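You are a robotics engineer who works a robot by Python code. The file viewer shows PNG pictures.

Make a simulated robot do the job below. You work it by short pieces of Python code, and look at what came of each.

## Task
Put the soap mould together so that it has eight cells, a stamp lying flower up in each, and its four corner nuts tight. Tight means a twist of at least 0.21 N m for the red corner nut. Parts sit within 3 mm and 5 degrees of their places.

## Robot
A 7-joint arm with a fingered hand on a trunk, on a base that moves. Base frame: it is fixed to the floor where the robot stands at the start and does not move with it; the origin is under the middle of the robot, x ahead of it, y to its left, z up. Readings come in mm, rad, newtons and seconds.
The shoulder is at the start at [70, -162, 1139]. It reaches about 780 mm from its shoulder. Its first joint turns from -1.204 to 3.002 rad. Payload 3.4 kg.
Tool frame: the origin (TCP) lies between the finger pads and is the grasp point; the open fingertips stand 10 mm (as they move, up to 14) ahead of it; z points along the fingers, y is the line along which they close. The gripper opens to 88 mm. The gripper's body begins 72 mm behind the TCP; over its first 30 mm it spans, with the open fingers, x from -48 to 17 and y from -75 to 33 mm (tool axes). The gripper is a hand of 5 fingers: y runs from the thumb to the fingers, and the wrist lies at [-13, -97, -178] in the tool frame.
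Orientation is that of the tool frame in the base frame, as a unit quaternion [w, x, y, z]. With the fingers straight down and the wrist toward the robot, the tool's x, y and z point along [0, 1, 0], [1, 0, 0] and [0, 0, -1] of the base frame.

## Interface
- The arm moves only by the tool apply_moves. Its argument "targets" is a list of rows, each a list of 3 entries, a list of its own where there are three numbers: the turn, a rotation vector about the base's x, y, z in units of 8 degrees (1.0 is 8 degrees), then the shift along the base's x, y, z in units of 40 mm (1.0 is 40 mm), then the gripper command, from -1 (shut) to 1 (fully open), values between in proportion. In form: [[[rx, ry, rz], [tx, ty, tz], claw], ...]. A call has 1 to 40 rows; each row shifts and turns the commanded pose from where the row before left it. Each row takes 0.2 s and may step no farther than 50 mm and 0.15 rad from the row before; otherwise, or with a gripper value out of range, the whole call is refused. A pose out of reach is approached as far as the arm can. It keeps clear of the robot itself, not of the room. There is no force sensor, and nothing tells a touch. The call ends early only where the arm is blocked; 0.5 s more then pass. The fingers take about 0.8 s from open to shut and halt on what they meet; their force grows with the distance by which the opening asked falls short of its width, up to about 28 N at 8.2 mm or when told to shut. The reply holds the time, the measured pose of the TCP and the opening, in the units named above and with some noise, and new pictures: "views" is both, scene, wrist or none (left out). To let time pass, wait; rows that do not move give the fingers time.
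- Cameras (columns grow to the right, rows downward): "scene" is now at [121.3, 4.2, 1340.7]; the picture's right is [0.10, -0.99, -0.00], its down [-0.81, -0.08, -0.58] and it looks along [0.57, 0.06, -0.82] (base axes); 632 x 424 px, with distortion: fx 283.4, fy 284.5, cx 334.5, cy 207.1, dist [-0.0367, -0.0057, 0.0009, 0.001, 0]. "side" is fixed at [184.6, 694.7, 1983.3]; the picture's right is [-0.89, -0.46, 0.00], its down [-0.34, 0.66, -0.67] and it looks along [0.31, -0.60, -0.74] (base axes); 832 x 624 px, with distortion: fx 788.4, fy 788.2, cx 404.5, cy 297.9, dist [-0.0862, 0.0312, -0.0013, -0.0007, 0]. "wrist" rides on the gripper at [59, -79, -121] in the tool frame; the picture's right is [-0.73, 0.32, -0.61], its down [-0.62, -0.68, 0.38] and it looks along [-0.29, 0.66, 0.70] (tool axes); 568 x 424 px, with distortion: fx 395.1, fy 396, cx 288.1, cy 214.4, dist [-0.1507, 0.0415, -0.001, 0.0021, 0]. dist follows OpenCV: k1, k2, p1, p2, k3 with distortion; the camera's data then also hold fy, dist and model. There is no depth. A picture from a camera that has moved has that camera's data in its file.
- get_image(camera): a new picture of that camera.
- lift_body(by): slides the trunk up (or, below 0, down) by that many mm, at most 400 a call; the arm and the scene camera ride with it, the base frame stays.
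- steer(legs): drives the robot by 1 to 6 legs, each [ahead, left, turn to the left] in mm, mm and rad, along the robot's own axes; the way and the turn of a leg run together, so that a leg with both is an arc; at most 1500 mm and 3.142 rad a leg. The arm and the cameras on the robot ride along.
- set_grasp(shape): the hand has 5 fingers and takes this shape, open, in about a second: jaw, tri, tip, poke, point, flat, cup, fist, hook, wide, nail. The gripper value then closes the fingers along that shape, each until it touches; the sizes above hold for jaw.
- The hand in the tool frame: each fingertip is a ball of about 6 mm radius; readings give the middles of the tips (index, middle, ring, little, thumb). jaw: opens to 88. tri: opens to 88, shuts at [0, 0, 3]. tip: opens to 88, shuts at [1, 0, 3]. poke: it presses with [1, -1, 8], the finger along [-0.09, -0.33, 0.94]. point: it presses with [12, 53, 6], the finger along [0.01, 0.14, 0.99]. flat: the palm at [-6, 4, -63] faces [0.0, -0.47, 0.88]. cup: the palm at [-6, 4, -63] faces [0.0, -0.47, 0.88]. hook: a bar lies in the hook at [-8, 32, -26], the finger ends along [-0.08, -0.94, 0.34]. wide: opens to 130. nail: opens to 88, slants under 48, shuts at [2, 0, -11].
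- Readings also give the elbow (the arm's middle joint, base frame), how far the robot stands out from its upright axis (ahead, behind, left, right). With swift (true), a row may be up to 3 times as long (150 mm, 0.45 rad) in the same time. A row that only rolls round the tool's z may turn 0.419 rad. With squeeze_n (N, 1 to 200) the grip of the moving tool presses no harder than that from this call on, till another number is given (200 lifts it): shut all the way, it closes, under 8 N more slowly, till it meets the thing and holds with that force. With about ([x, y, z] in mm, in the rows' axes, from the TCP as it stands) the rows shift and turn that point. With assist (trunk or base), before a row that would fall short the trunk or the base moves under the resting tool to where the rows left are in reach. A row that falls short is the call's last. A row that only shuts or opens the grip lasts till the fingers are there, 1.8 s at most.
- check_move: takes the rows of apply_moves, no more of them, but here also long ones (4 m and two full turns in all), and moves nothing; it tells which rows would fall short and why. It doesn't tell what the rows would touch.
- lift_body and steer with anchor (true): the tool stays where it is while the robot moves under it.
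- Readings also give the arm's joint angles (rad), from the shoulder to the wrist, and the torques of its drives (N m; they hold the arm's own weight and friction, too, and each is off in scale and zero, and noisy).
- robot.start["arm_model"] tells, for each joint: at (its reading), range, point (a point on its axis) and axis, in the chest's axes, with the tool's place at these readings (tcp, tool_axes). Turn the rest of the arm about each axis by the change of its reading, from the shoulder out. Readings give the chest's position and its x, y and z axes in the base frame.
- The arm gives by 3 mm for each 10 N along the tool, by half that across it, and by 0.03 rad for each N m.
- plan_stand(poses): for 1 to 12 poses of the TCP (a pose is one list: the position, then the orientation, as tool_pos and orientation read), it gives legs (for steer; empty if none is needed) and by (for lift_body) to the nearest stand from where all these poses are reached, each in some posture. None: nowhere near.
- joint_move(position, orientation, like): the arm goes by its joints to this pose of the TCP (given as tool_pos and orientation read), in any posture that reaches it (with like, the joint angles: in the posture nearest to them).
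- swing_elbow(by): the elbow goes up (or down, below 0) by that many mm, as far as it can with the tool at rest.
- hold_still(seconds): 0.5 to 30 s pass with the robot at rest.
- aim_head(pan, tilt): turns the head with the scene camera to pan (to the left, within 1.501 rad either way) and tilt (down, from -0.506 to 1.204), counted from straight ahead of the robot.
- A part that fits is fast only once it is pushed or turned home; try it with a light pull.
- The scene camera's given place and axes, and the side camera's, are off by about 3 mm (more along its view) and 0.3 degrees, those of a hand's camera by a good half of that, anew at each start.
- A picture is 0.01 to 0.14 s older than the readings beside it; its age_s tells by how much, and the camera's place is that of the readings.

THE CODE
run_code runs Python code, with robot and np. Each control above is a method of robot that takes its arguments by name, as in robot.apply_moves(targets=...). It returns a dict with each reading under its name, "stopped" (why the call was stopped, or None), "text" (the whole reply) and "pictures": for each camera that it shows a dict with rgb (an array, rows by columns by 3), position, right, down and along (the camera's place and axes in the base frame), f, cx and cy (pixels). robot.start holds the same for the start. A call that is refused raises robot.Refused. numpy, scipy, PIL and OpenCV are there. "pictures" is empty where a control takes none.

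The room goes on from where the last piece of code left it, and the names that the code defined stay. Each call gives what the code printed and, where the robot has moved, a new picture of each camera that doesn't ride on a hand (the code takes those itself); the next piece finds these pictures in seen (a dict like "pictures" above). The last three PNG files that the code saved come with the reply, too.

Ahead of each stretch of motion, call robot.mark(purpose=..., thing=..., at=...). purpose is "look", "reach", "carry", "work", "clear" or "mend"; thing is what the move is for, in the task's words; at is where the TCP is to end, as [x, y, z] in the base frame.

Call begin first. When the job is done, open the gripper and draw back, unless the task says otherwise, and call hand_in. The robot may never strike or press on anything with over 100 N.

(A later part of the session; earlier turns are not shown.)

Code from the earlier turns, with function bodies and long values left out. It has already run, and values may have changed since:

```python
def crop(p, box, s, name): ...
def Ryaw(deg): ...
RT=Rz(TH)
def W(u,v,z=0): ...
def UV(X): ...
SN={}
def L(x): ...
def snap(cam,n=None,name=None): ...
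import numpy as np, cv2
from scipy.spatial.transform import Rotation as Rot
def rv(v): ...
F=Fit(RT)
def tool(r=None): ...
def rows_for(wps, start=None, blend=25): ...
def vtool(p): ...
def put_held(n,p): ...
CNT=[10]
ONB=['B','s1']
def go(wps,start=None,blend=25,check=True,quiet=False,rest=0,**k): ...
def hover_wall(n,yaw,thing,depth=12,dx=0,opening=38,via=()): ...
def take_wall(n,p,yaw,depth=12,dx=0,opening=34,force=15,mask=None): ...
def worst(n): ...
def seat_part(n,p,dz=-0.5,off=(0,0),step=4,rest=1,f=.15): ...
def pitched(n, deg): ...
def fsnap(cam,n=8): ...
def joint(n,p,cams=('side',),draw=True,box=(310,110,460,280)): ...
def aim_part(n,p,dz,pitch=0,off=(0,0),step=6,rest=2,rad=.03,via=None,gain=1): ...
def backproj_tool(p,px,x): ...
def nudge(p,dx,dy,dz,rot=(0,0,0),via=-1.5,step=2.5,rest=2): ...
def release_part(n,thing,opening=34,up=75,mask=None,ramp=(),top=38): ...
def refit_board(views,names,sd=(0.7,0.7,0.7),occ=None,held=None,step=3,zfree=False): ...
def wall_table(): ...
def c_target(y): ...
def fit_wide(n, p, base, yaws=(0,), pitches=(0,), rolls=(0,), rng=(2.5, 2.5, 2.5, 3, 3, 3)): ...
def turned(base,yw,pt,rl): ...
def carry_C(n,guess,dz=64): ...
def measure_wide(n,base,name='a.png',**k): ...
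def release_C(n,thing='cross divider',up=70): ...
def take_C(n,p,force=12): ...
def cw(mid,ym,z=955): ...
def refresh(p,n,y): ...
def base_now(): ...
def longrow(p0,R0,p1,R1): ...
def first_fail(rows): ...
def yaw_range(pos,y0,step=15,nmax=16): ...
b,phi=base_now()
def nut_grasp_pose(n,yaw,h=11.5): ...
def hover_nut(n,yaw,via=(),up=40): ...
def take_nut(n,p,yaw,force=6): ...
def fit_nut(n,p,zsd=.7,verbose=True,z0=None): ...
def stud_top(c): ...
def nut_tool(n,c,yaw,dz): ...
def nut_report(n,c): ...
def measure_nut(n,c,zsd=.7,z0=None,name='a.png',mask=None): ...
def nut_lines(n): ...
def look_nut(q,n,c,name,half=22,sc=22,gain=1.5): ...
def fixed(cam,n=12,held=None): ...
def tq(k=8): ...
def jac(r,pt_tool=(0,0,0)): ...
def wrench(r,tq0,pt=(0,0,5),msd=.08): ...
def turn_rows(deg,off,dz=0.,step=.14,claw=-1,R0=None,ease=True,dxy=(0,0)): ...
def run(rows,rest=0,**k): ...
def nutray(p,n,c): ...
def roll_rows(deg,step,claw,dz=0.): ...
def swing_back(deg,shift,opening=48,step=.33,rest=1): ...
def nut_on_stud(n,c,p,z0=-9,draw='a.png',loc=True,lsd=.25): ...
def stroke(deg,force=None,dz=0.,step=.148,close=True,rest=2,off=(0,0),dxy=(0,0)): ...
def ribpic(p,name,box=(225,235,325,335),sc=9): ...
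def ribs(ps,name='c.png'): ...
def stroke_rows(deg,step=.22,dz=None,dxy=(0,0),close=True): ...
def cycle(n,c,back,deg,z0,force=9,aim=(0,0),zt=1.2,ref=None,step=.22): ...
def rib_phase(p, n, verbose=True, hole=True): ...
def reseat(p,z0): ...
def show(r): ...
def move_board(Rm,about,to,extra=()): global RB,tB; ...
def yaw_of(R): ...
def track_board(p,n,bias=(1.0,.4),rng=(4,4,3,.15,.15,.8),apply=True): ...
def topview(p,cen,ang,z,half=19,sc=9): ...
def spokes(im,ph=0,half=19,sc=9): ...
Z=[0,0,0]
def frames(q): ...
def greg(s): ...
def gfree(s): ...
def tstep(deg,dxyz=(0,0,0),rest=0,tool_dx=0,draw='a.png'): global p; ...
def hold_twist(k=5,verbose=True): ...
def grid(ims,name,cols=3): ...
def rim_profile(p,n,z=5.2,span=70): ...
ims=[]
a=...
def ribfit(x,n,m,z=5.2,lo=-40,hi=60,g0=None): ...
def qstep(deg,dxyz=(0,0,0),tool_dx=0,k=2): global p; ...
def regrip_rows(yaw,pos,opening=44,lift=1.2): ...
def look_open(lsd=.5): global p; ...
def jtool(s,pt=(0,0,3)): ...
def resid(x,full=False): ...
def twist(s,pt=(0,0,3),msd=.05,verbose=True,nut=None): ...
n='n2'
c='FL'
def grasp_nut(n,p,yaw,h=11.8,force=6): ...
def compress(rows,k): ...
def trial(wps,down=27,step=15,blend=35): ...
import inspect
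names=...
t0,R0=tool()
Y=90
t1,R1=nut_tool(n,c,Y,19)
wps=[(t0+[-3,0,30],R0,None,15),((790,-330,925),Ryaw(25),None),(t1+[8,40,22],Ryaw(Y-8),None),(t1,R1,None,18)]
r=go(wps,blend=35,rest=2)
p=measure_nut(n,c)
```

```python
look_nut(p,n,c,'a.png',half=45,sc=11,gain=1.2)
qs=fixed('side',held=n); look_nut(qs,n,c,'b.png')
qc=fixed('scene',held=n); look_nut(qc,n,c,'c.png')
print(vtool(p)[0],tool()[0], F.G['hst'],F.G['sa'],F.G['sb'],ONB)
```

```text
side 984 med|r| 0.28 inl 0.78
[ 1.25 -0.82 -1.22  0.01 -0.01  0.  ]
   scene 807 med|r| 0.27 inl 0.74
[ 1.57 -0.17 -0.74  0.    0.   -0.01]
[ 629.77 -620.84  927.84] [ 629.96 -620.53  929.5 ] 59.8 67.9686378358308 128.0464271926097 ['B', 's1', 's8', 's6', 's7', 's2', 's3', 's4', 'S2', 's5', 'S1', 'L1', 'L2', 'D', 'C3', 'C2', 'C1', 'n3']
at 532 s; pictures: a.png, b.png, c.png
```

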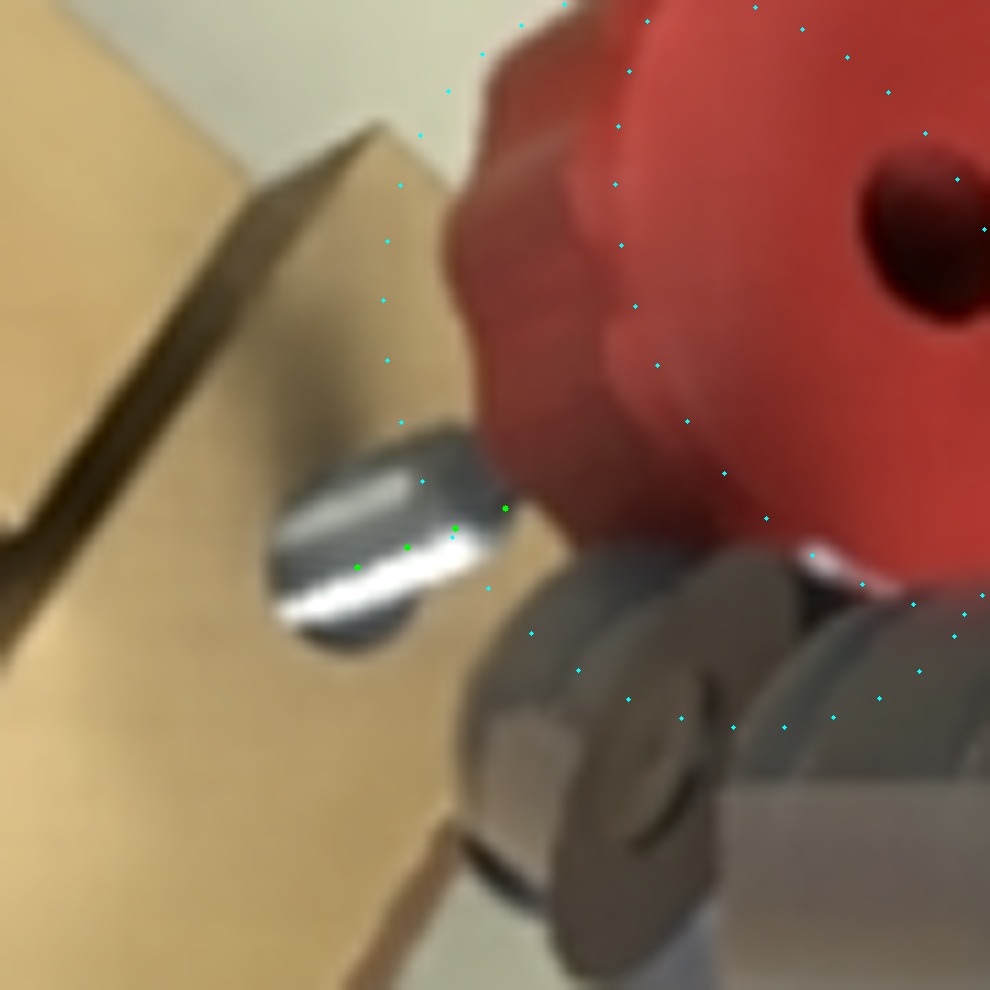

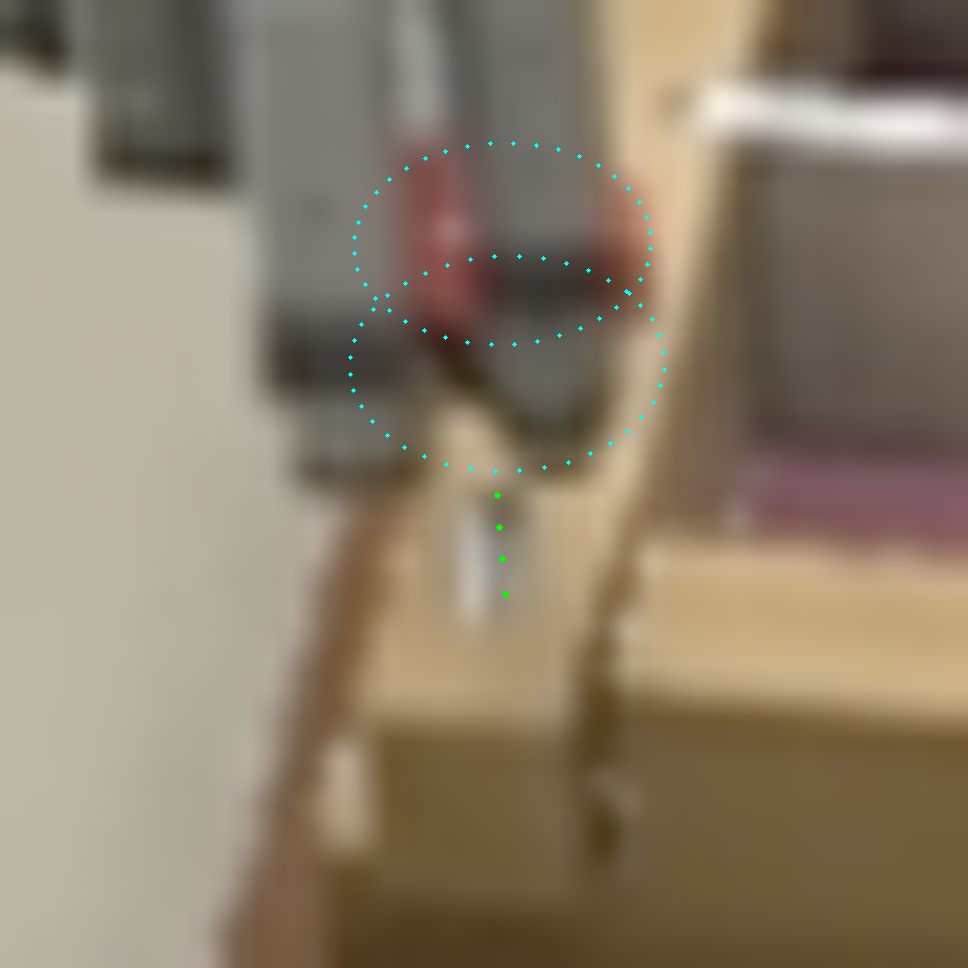

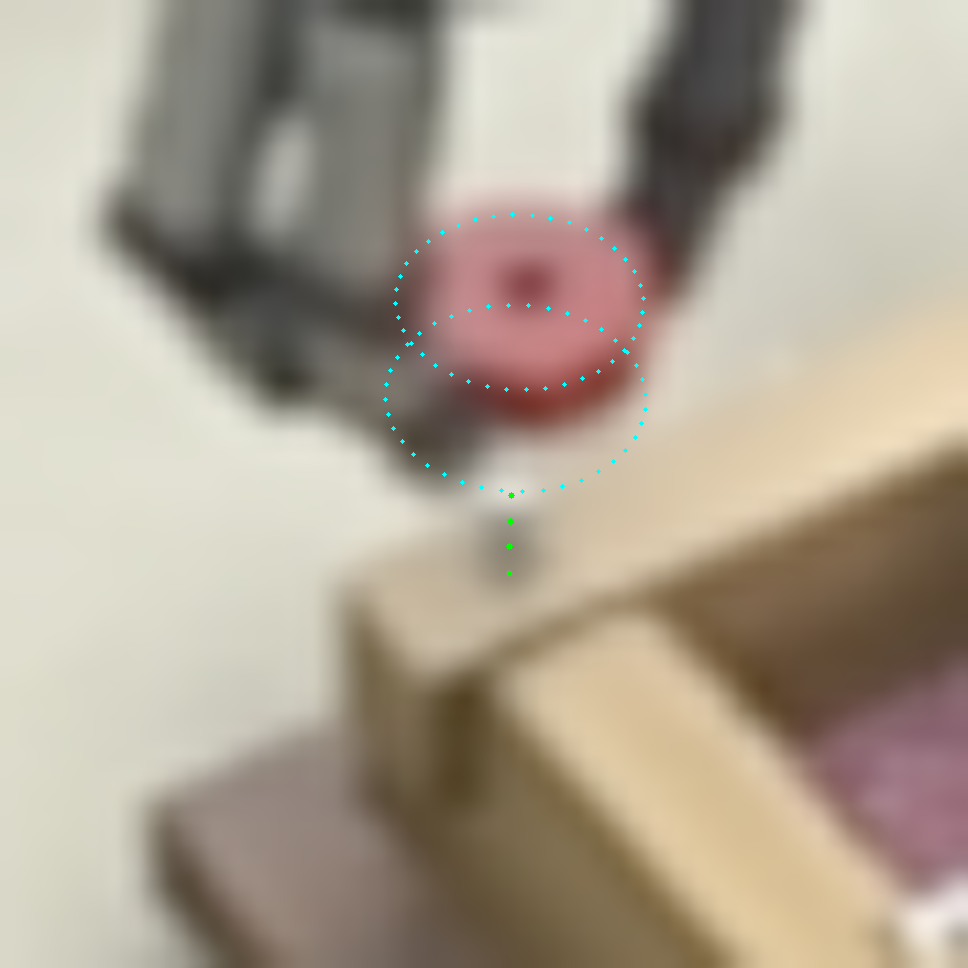

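```python
print([ (k,round(v,2)) for k,v in F.G.items() if '.' not in k])
G0=dict(F.G)
refit_board([p,qs,qc],['L1','L2','S1','S2'],sd=(1,1,1),held=n,step=2)
for s in ['L1','L2','S1','S2']: print(s,[round(F.G[s+k]-G0[s+k],2) for k in('.u','.v','.a')])
print(np.array([F.G[k] for k in p['ks']]),vtool(p)[0]); put_held(n,p); nut_report(n,c)
def stud_view(q,c,name,half=40,sc=12,gain=1.2,off=(0,0,0),r=3.):
    s=stud_top(c)+np.array(off); u=F.proj(q,(s+[0,0,-6])[None])[0]; box=(int(u[0]-half),int(u[1]-half),int(u[0]+half),int(u[1]+half))
    im=np.clip(255*(q['img']/255)**(1/gain),0,255).astype(np.uint8)[box[1]:box[3],box[0]:box[2]]; im=np.ascontiguousarray(cv2.resize(im,None,fx=sc,fy=sc,interpolation=cv2.INTER_CUBIC))
    f=lambda x:tuple((((np.array(x)-box[:2]+.5)*sc-.5)).round().astype(int).tolist()); a=np.linspace(0,2*np.pi,36,endpoint=False)
    for z,col in((0,(0,255,0)),(-12.4,(255,0,255))):
        for x in F.proj(q,s+np.c_[r*np.cos(a),r*np.sin(a),z+0*a]): cv2.circle(im,f(x),2,col,-1)
    cv2.imwrite(name,im[...,::-1])
stud_view(p,c,'a.png')
F.draw(p,ONB+[n],'b.png',occ=ONB+[n],gain=1.15)
```

```text
[('t', 19.85), ('H', 47.39), ('hl', 23.46), ('sa', 67.97), ('sb', 128.05), ('eL', 17.67), ('eS', 17.9), ('bL', 116.56), ('bS', 56.64), ('gw', 5.27), ('gd', 5.97), ('p', 59.99), ('rh', 3.65), ('lD', 122.44), ('lC', 62.35), ('td', 4.01), ('Hd', 44.44), ('sw', 5.32), ('hs', 22.97), ('wp', 53.05), ('hp', 6.1), ('rk', 13.5), ('hk', 15.15), ('rn', 13.41), ('hn', 14.77), ('rnh', 3.11), ('ma', 208.56), ('mb', 243.52), ('ba', 99.43), ('bb', 159.34), ('bh', 17.23), ('rw', 3.76), ('rz', 2.58), ('ra', 55.89), ('rb', 115.83), ('rs', 2.69), ('hst', 59.8), ('zm', 827.53), ('zb', 839.22), ('ph', 0), ('dp', 9.88), ('rp', 3.13), ('rt', 2.91), ('bc', 0.86), ('rtop', 2.05)]
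   wrist 1129 med|r| 0.28 inl 0.69
   side 1011 med|r| 0.29 inl 0.79
   scene 805 med|r| 0.27 inl 0.77
L1 [-0.19, -0.75, -0.17]
L2 [-0.66, 0.66, 0.36]
S1 [0.05, 0.45, 0.09]
S2 [-0.11, 0.9, 0.12]
[ 0.27  0.58 -1.37 -0.01 -0.14  0.15] [ 629.76 -620.71  928.45]
   nut bottom off stud tip (board axes) [-2.23  1.37 18.32] tilt [-1.89  0.75]
at 532 s; pictures: a.png, b.png
```

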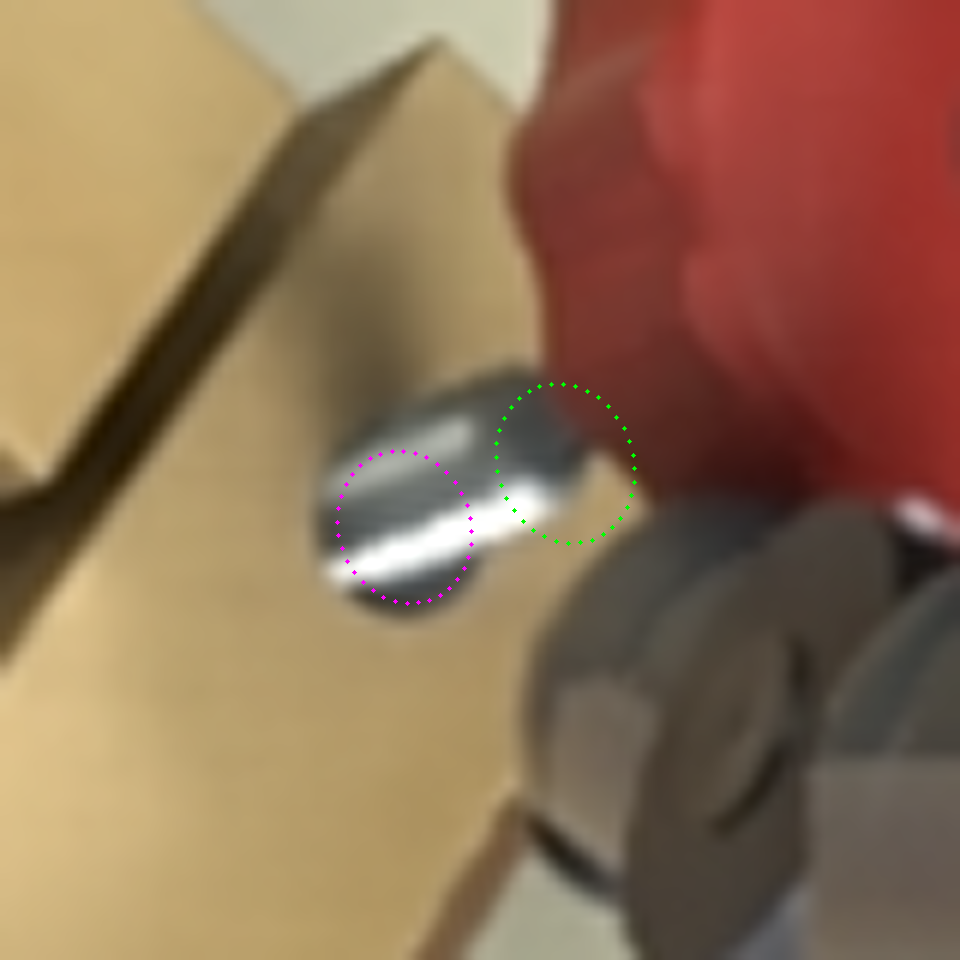

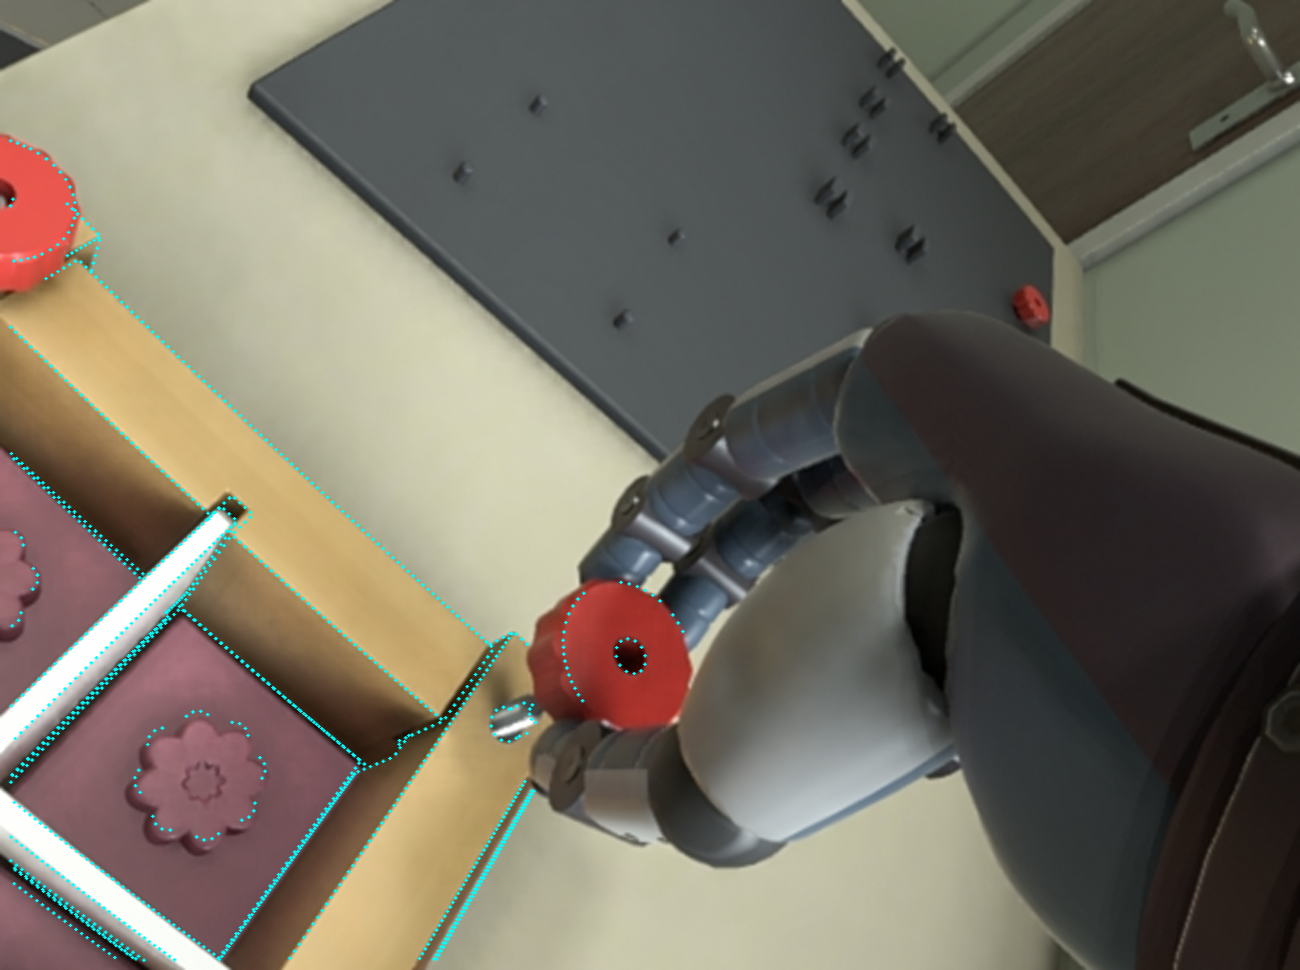

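```python
s=stud_top(c)+[0,0,-6]; J=np.array([(F.proj(p,(s+e)[None])[0]-F.proj(p,s[None])[0]) for e in np.eye(3)[:2]]).T
dlt=np.linalg.solve(J,np.array([-27,-20])/12); print('stud offset',dlt)
SOFF={'FL':np.r_[dlt,0]}
tv,Rv=vtool(p); Rn,tn=F.pose(n); mid=tn+Rn[:,2]*7; e=(mid-stud_top(c)-SOFF[c])[:2]; print('err',e)
ref=r
t0,R0=tool()
r=go([(t0+[-e[0],-e[1],-6],R0,None,6),(t0+[-e[0],-e[1],-15],R0,None,6)],blend=2,rest=2)
def rel(p):
    Rn,tn=F.pose(n); mid=tn+Rn[:,2]*7; e=mid-stud_top(c)-SOFF.get(c,0); e[2]=tn[2]-stud_top(c)[2]; print('   nut off the stud (u,v,z)',e); return e
p=measure_nut(n,c); rel(p); twist(r)
```

```text
stud offset [-1.36  0.02]
err [-0.95  1.67]
t 533.8 stop None tcp(uv) [ 632.22 -623.24  914.4 ] rpy [-0.14 -0.09 90.08] gap 21.1 base [ 136.5  -275.08] 20.74 chest z 1179.2
   q [1.229, 1.56, -1.557, 1.166, 2.361, -1.361, -1.803] tq [4.65, 3.11, 3.8, -0.43, 0.62, -0.04, 0.04] elbow [ 395.93 -680.96 1166.5 ]
nut [36, 36, 36, 36, 36] n=53 med 0.14 bottom in tool [-0.38 -0.88 11.24] axis tilt [1.09 1.81] sd [0.38 0.49 0.59 0.75 0.53]
locate [203, 203, 203, 203, 203] n=597 med 0.28 inl 0.70 [-0.38 -0.52 -1.25 -0.01 -0.16  0.08] sd [0.18 0.17 0.09]
   nut bottom off stud tip (board axes) [ 0.18 -1.84  3.2 ] tilt [-1.46  1.61]
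   nut off the stud (u,v,z) [ 1.21 -1.66  3.2 ]
   t 533.8 F [-0.1 -0.1 -0.4] M [0.01 0.  ] TWIST 0.00 +- 0.04 res [ 0.6 -0.  -0.   0.4 -0.3  0.   0.1] gap 21.1
at 534 s; pictures: scene, side, a.png
```

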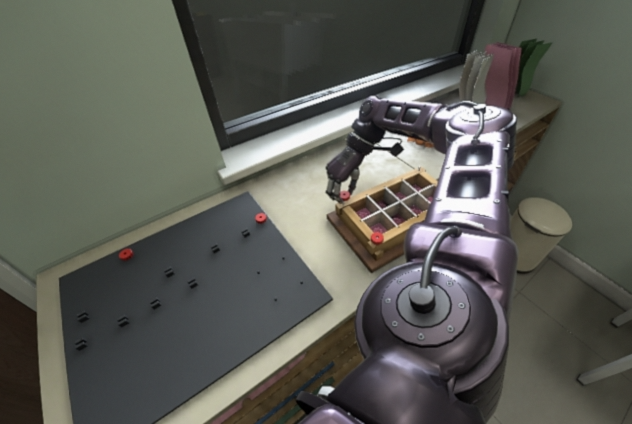

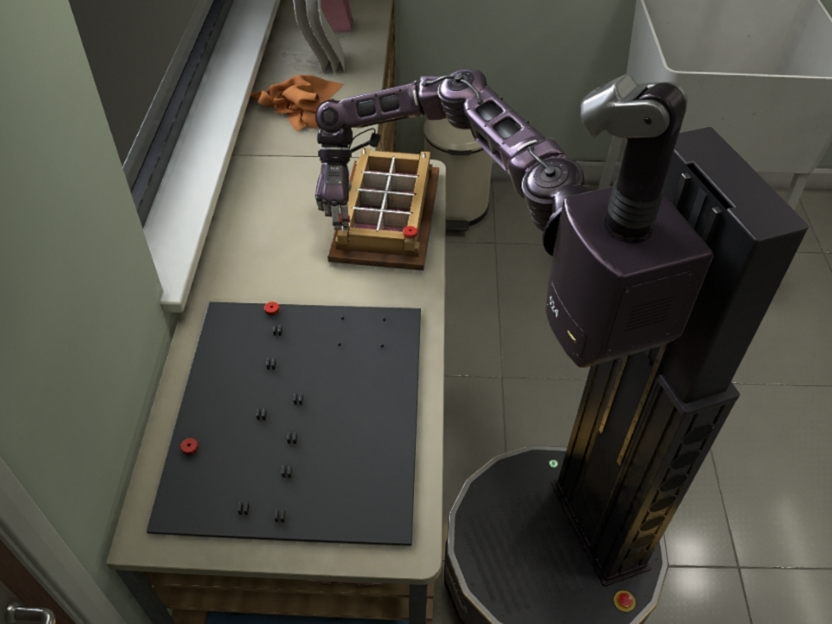

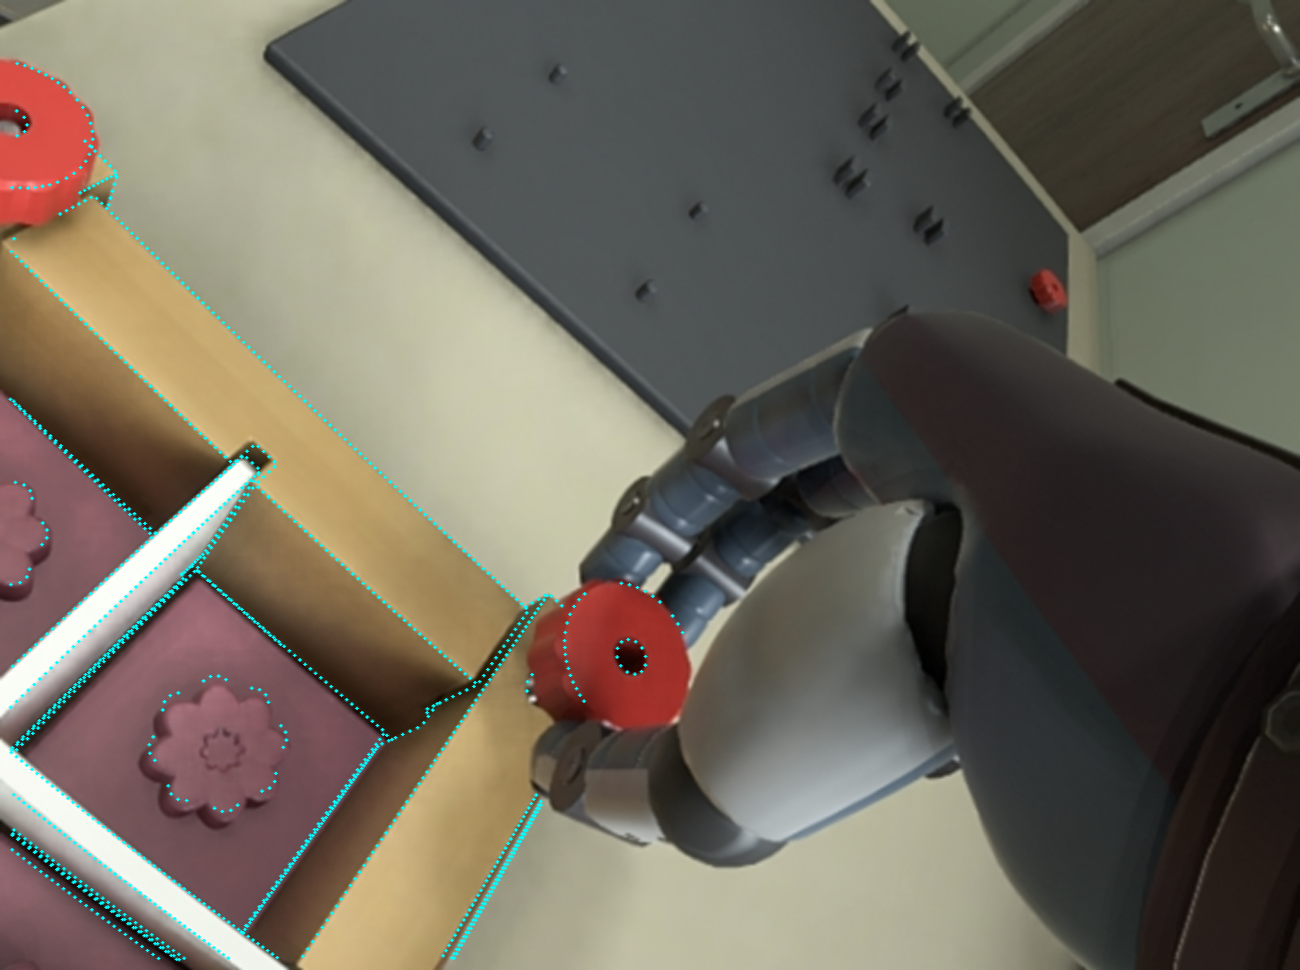

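```python
def step_uv(d,k=2,rest=2):
    return run([[Z,(RT@np.array(d,float)/40/k).tolist(),-1]]*k,rest=rest)
r=step_uv([-1.1,1.5,-1.5])
p=measure_nut(n,c); rel(p); twist(r)
```

```text
t 534.6 stop None tcp(uv) [ 630.51 -622.66  913.6 ] rpy [-0.14 -0.09 90.08] gap 20.8 base [ 136.5  -275.08] 20.74 chest z 1179.2
   q [1.223, 1.566, -1.56, 1.18, 2.363, -1.351, -1.801] tq [4.87, 3.36, 3.79, -0.88, 0.65, -0.06, 0.01] elbow [ 392.49 -679.34 1167.4 ]
   tips [[8.0, 15.7, 3.9], [-6.9, 15.0, 2.5]] [-0.5, -19.0, 2.6] roll room [1.047, 0.0]
nut [36, 36, 36, 36, 36] n=52 med 0.17 bottom in tool [-0.2  -0.95 11.34] axis tilt [-0.41  1.88] sd [0.36 0.49 0.59 0.74 0.56]
locate [192, 192, 192, 192, 192] n=594 med 0.27 inl 0.66 [-1.22  0.71 -0.71 -0.03 -0.16  0.07] sd [0.18 0.16 0.09]
   nut bottom off stud tip (board axes) [-1.78 -1.07  1.66] tilt [0.06 1.79]
   nut off the stud (u,v,z) [-0.49 -0.7   1.66]
   t 534.6 F [-0.1 -0.7 -1.1] M [-0.02 -0.  ] TWIST -0.02 +- 0.04 res [ 1.1 -0.2 -1.1 -0.8  0.5 -0.1 -0.2] gap 20.8
at 535 s; pictures: scene, side, a.png
```

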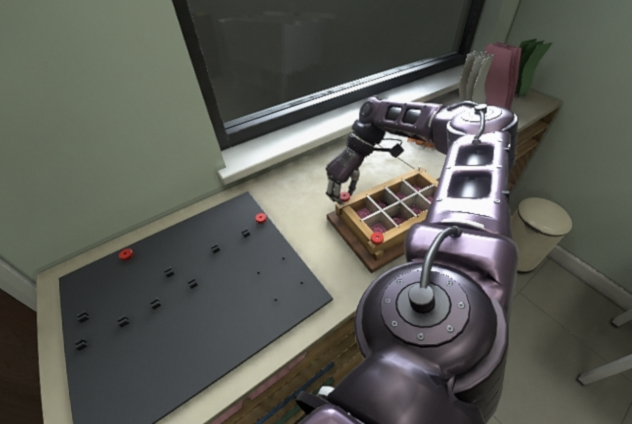

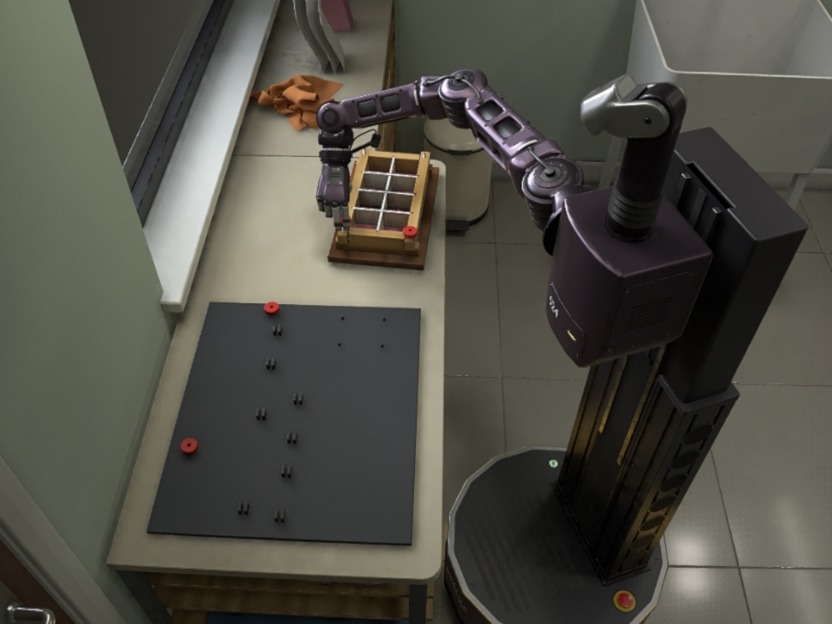

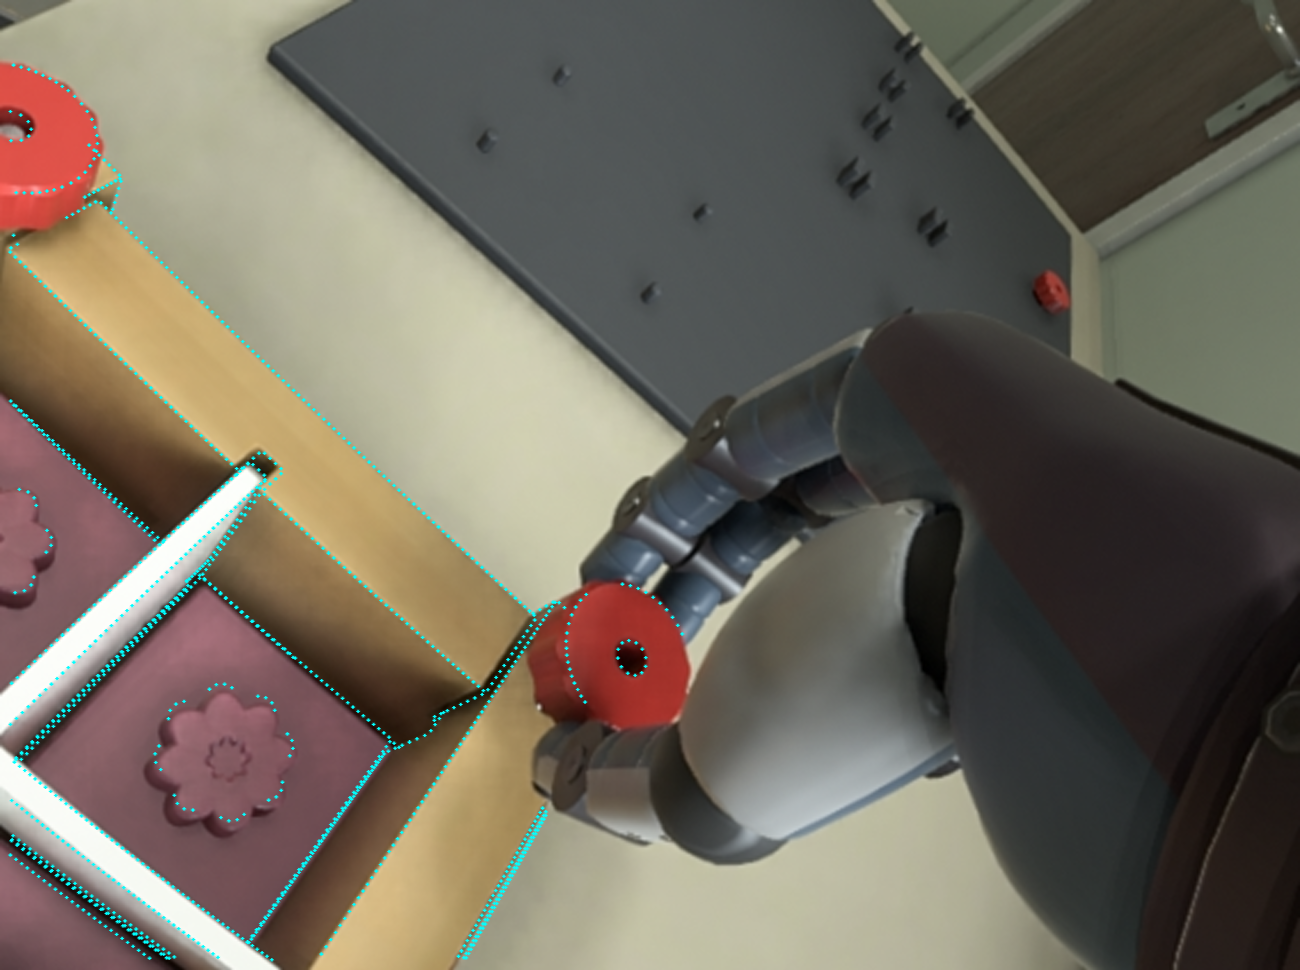

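```python
r=run([[Z,(RT@np.array([.4,.6,-.7])/40).tolist(),-1]]+[[Z,[0,0,-1.3/40],-1]]*3,rest=2)
p=measure_nut(n,c,zsd=1.); rel(p); twist(r)
```

```text
t 536.2 stop None tcp(uv) [ 631.18 -622.87  908.7 ] rpy [-0.25 -0.06 90.08] gap 20.2 base [ 136.5  -275.08] 20.74 chest z 1179.0
   q [1.215, 1.559, -1.566, 1.169, 2.374, -1.342, -1.813] tq [3.76, 3.04, 2.88, -0.59, 0.05, 0.04, 0.03] elbow [ 394.26 -675.32 1166.5 ]
   tips [[7.5, 16.4, 3.6], [-7.2, 14.9, 2.5]] [-0.5, -19.0, 2.6] roll room [1.047, 0.0]
nut [25, 25, 25, 25, 25] n=40 med 0.22 bottom in tool [ 0.06 -0.35 10.56] axis tilt [2.13 0.11] sd [0.56 0.67 0.79 1.12 0.75]
locate [189, 189, 189, 188, 103] n=546 med 0.25 inl 0.75 [ 0.2  -0.72 -1.45 -0.03 -0.14  0.02] sd [0.17 0.16 0.09]
   nut bottom off stud tip (board axes) [-1.78 -0.1  -1.34] tilt [-2.27 -0.27]
   nut off the stud (u,v,z) [-0.7   0.04 -1.34]
   t 536.2 F [-0.  -0.5  2.9] M [0.01 0.01] TWIST 0.02 +- 0.04 res [ 1.  -0.2 -0.1  0.4 -0.4 -0.   0.2] gap 20.2
at 536 s; pictures: scene, side, a.png
```

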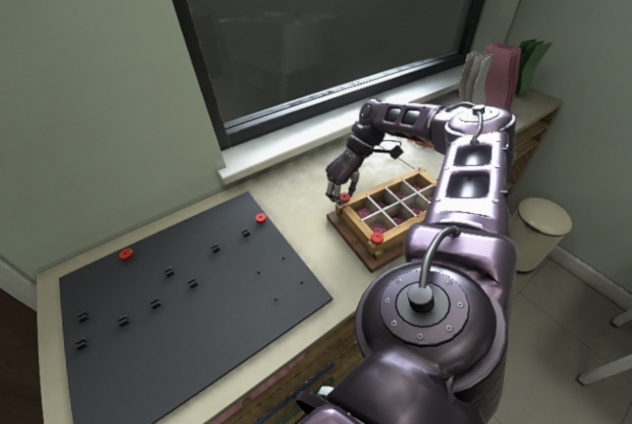

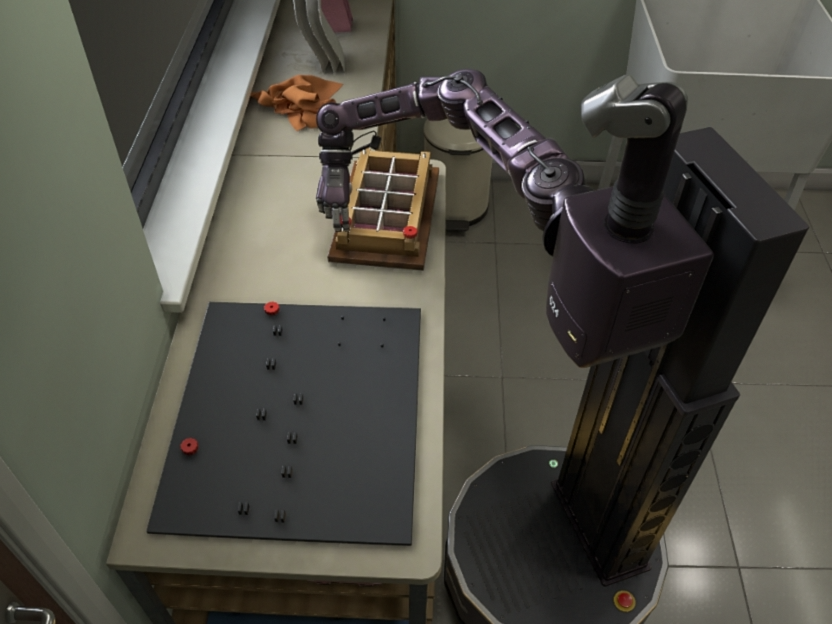

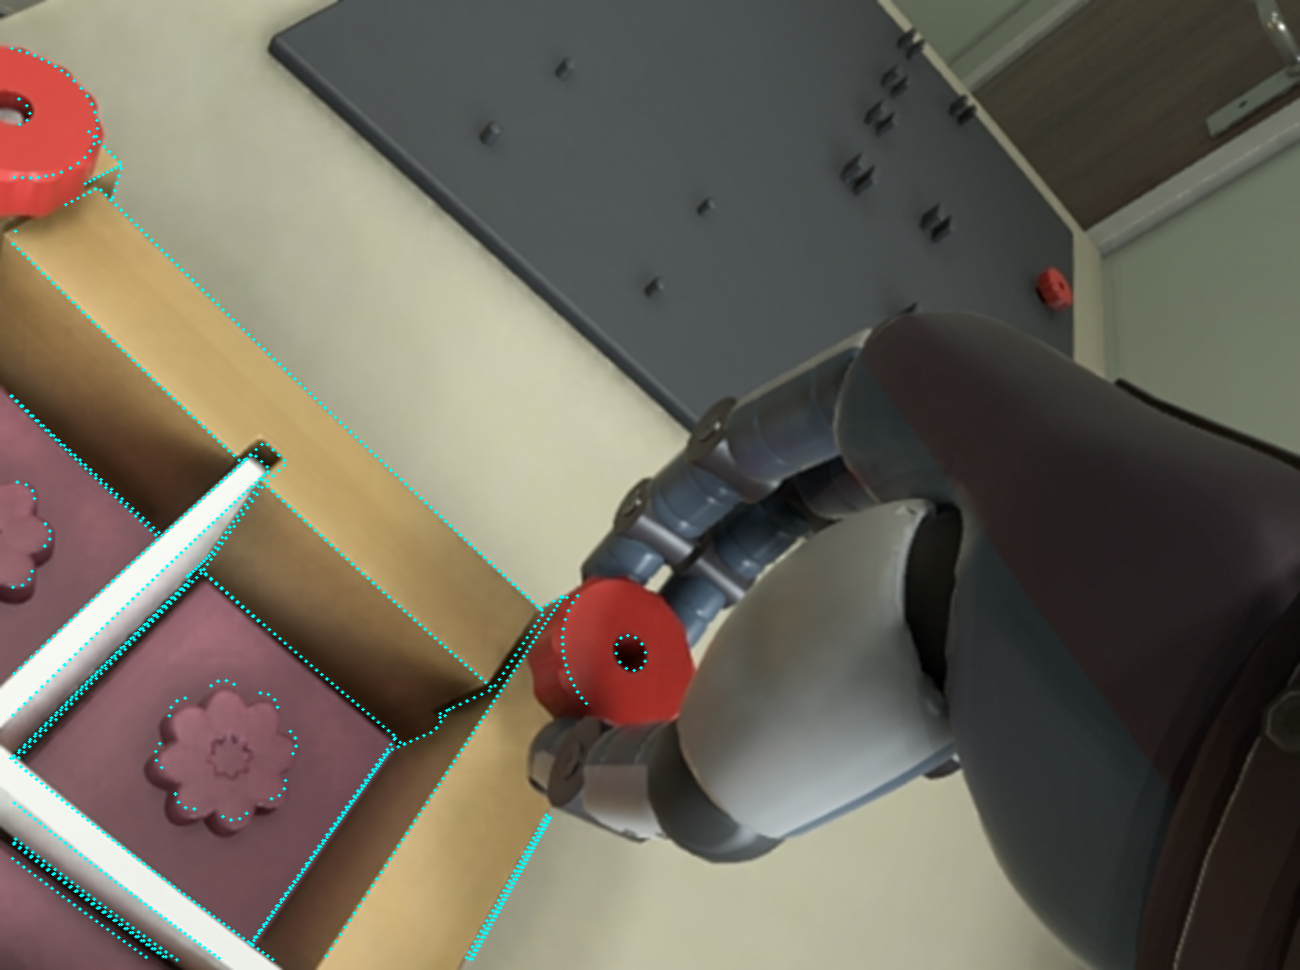

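```python
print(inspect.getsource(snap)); print(type(SN), CNT)
print(vtool(p)[0],tool()[0],stud_top(c))
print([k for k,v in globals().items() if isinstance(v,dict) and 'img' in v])
```

```text
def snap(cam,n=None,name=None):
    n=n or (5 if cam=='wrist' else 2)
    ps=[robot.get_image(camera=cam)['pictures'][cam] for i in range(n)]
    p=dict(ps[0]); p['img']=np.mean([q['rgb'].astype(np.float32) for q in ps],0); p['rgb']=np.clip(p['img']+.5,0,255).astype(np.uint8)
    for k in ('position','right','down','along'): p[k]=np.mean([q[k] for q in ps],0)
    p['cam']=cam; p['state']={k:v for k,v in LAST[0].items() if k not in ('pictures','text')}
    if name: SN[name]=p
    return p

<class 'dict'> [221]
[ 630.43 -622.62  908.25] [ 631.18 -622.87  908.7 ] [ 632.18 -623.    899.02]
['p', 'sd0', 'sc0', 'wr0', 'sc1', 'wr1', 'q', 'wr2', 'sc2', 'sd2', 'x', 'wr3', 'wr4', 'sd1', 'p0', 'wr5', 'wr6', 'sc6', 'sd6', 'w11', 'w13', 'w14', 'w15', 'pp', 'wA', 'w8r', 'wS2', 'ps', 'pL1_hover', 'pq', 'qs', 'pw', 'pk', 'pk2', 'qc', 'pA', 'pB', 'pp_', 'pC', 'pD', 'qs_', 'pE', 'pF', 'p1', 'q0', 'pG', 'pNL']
at 536 s; pictures: none, as the robot has not moved
```

```python
P4=[SN['w%d'%i] for i in (218,219,220,221)]
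for x in P4: print(vtool(x)[0],UV(x['state']['tool_pos']))
def crop(x,box,sc): return np.ascontiguousarray(cv2.resize(x['rgb'][box[1]:box[3],box[0]:box[2]],None,fx=sc,fy=sc,interpolation=cv2.INTER_CUBIC))
box=(205,235,315,345); ims=[crop(x,box,8) for x in P4]
for im in ims:
    for g in range(0,880,80): cv2.line(im,(g,0),(g,879),(255,255,255),1); cv2.line(im,(0,g),(879,g),(255,255,255),1)
cv2.imwrite('a.png',np.hstack(ims[2:])[...,::-1])
a,b=[cv2.cvtColor(crop(x,box,8),cv2.COLOR_RGB2GRAY) for x in P4[2:]]
cv2.imwrite('b.png',np.clip(np.dstack([a,a,b]).astype(float)*1.6,0,255).astype(np.uint8))
cv2.imwrite('c.png',np.hstack(ims[:2])[...,::-1])
```

```text
Traceback (most recent call last):
  File "code251", line 1, in <module>
    P4=[SN['w%d'%i] for i in (218,219,220,221)]
        ~~^^^^^^^^^
KeyError: 'w218'
at 536 s; pictures: none, as the robot has not moved
```

```python
P4=[SN['w%d'%i] for i in (216,219,220,221)]
for x in P4: print(vtool(x)[0],UV(x['state']['tool_pos']))
def crop(x,box,sc): return np.ascontiguousarray(cv2.resize(x['rgb'][box[1]:box[3],box[0]:box[2]],None,fx=sc,fy=sc,interpolation=cv2.INTER_CUBIC))
box=(205,235,315,345); ims=[crop(x,box,8) for x in P4]
for im in ims:
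    for g in range(0,880,80): cv2.line(im,(g,0),(g,879),(255,255,255),1); cv2.line(im,(0,g),(879,g),(255,255,255),1)
cv2.imwrite('a.png',np.hstack(ims[2:])[...,::-1])
a,b=[cv2.cvtColor(crop(x,box,8),cv2.COLOR_RGB2GRAY) for x in P4[2:]]
cv2.imwrite('b.png',np.clip(np.dstack([a,a,b]).astype(float)*1.6,0,255).astype(np.uint8))
cv2.imwrite('c.png',np.hstack(ims[:2])[...,::-1])
```

```text
[ 629.76 -620.71  928.45] [ 629.96 -620.53  929.5 ]
[ 631.77 -623.99  913.46] [ 632.22 -623.24  914.4 ]
[ 630.07 -622.97  912.03] [ 630.51 -622.66  913.6 ]
[ 630.43 -622.62  908.25] [ 631.18 -622.87  908.7 ]
at 536 s; pictures: a.png, b.png, c.png
```

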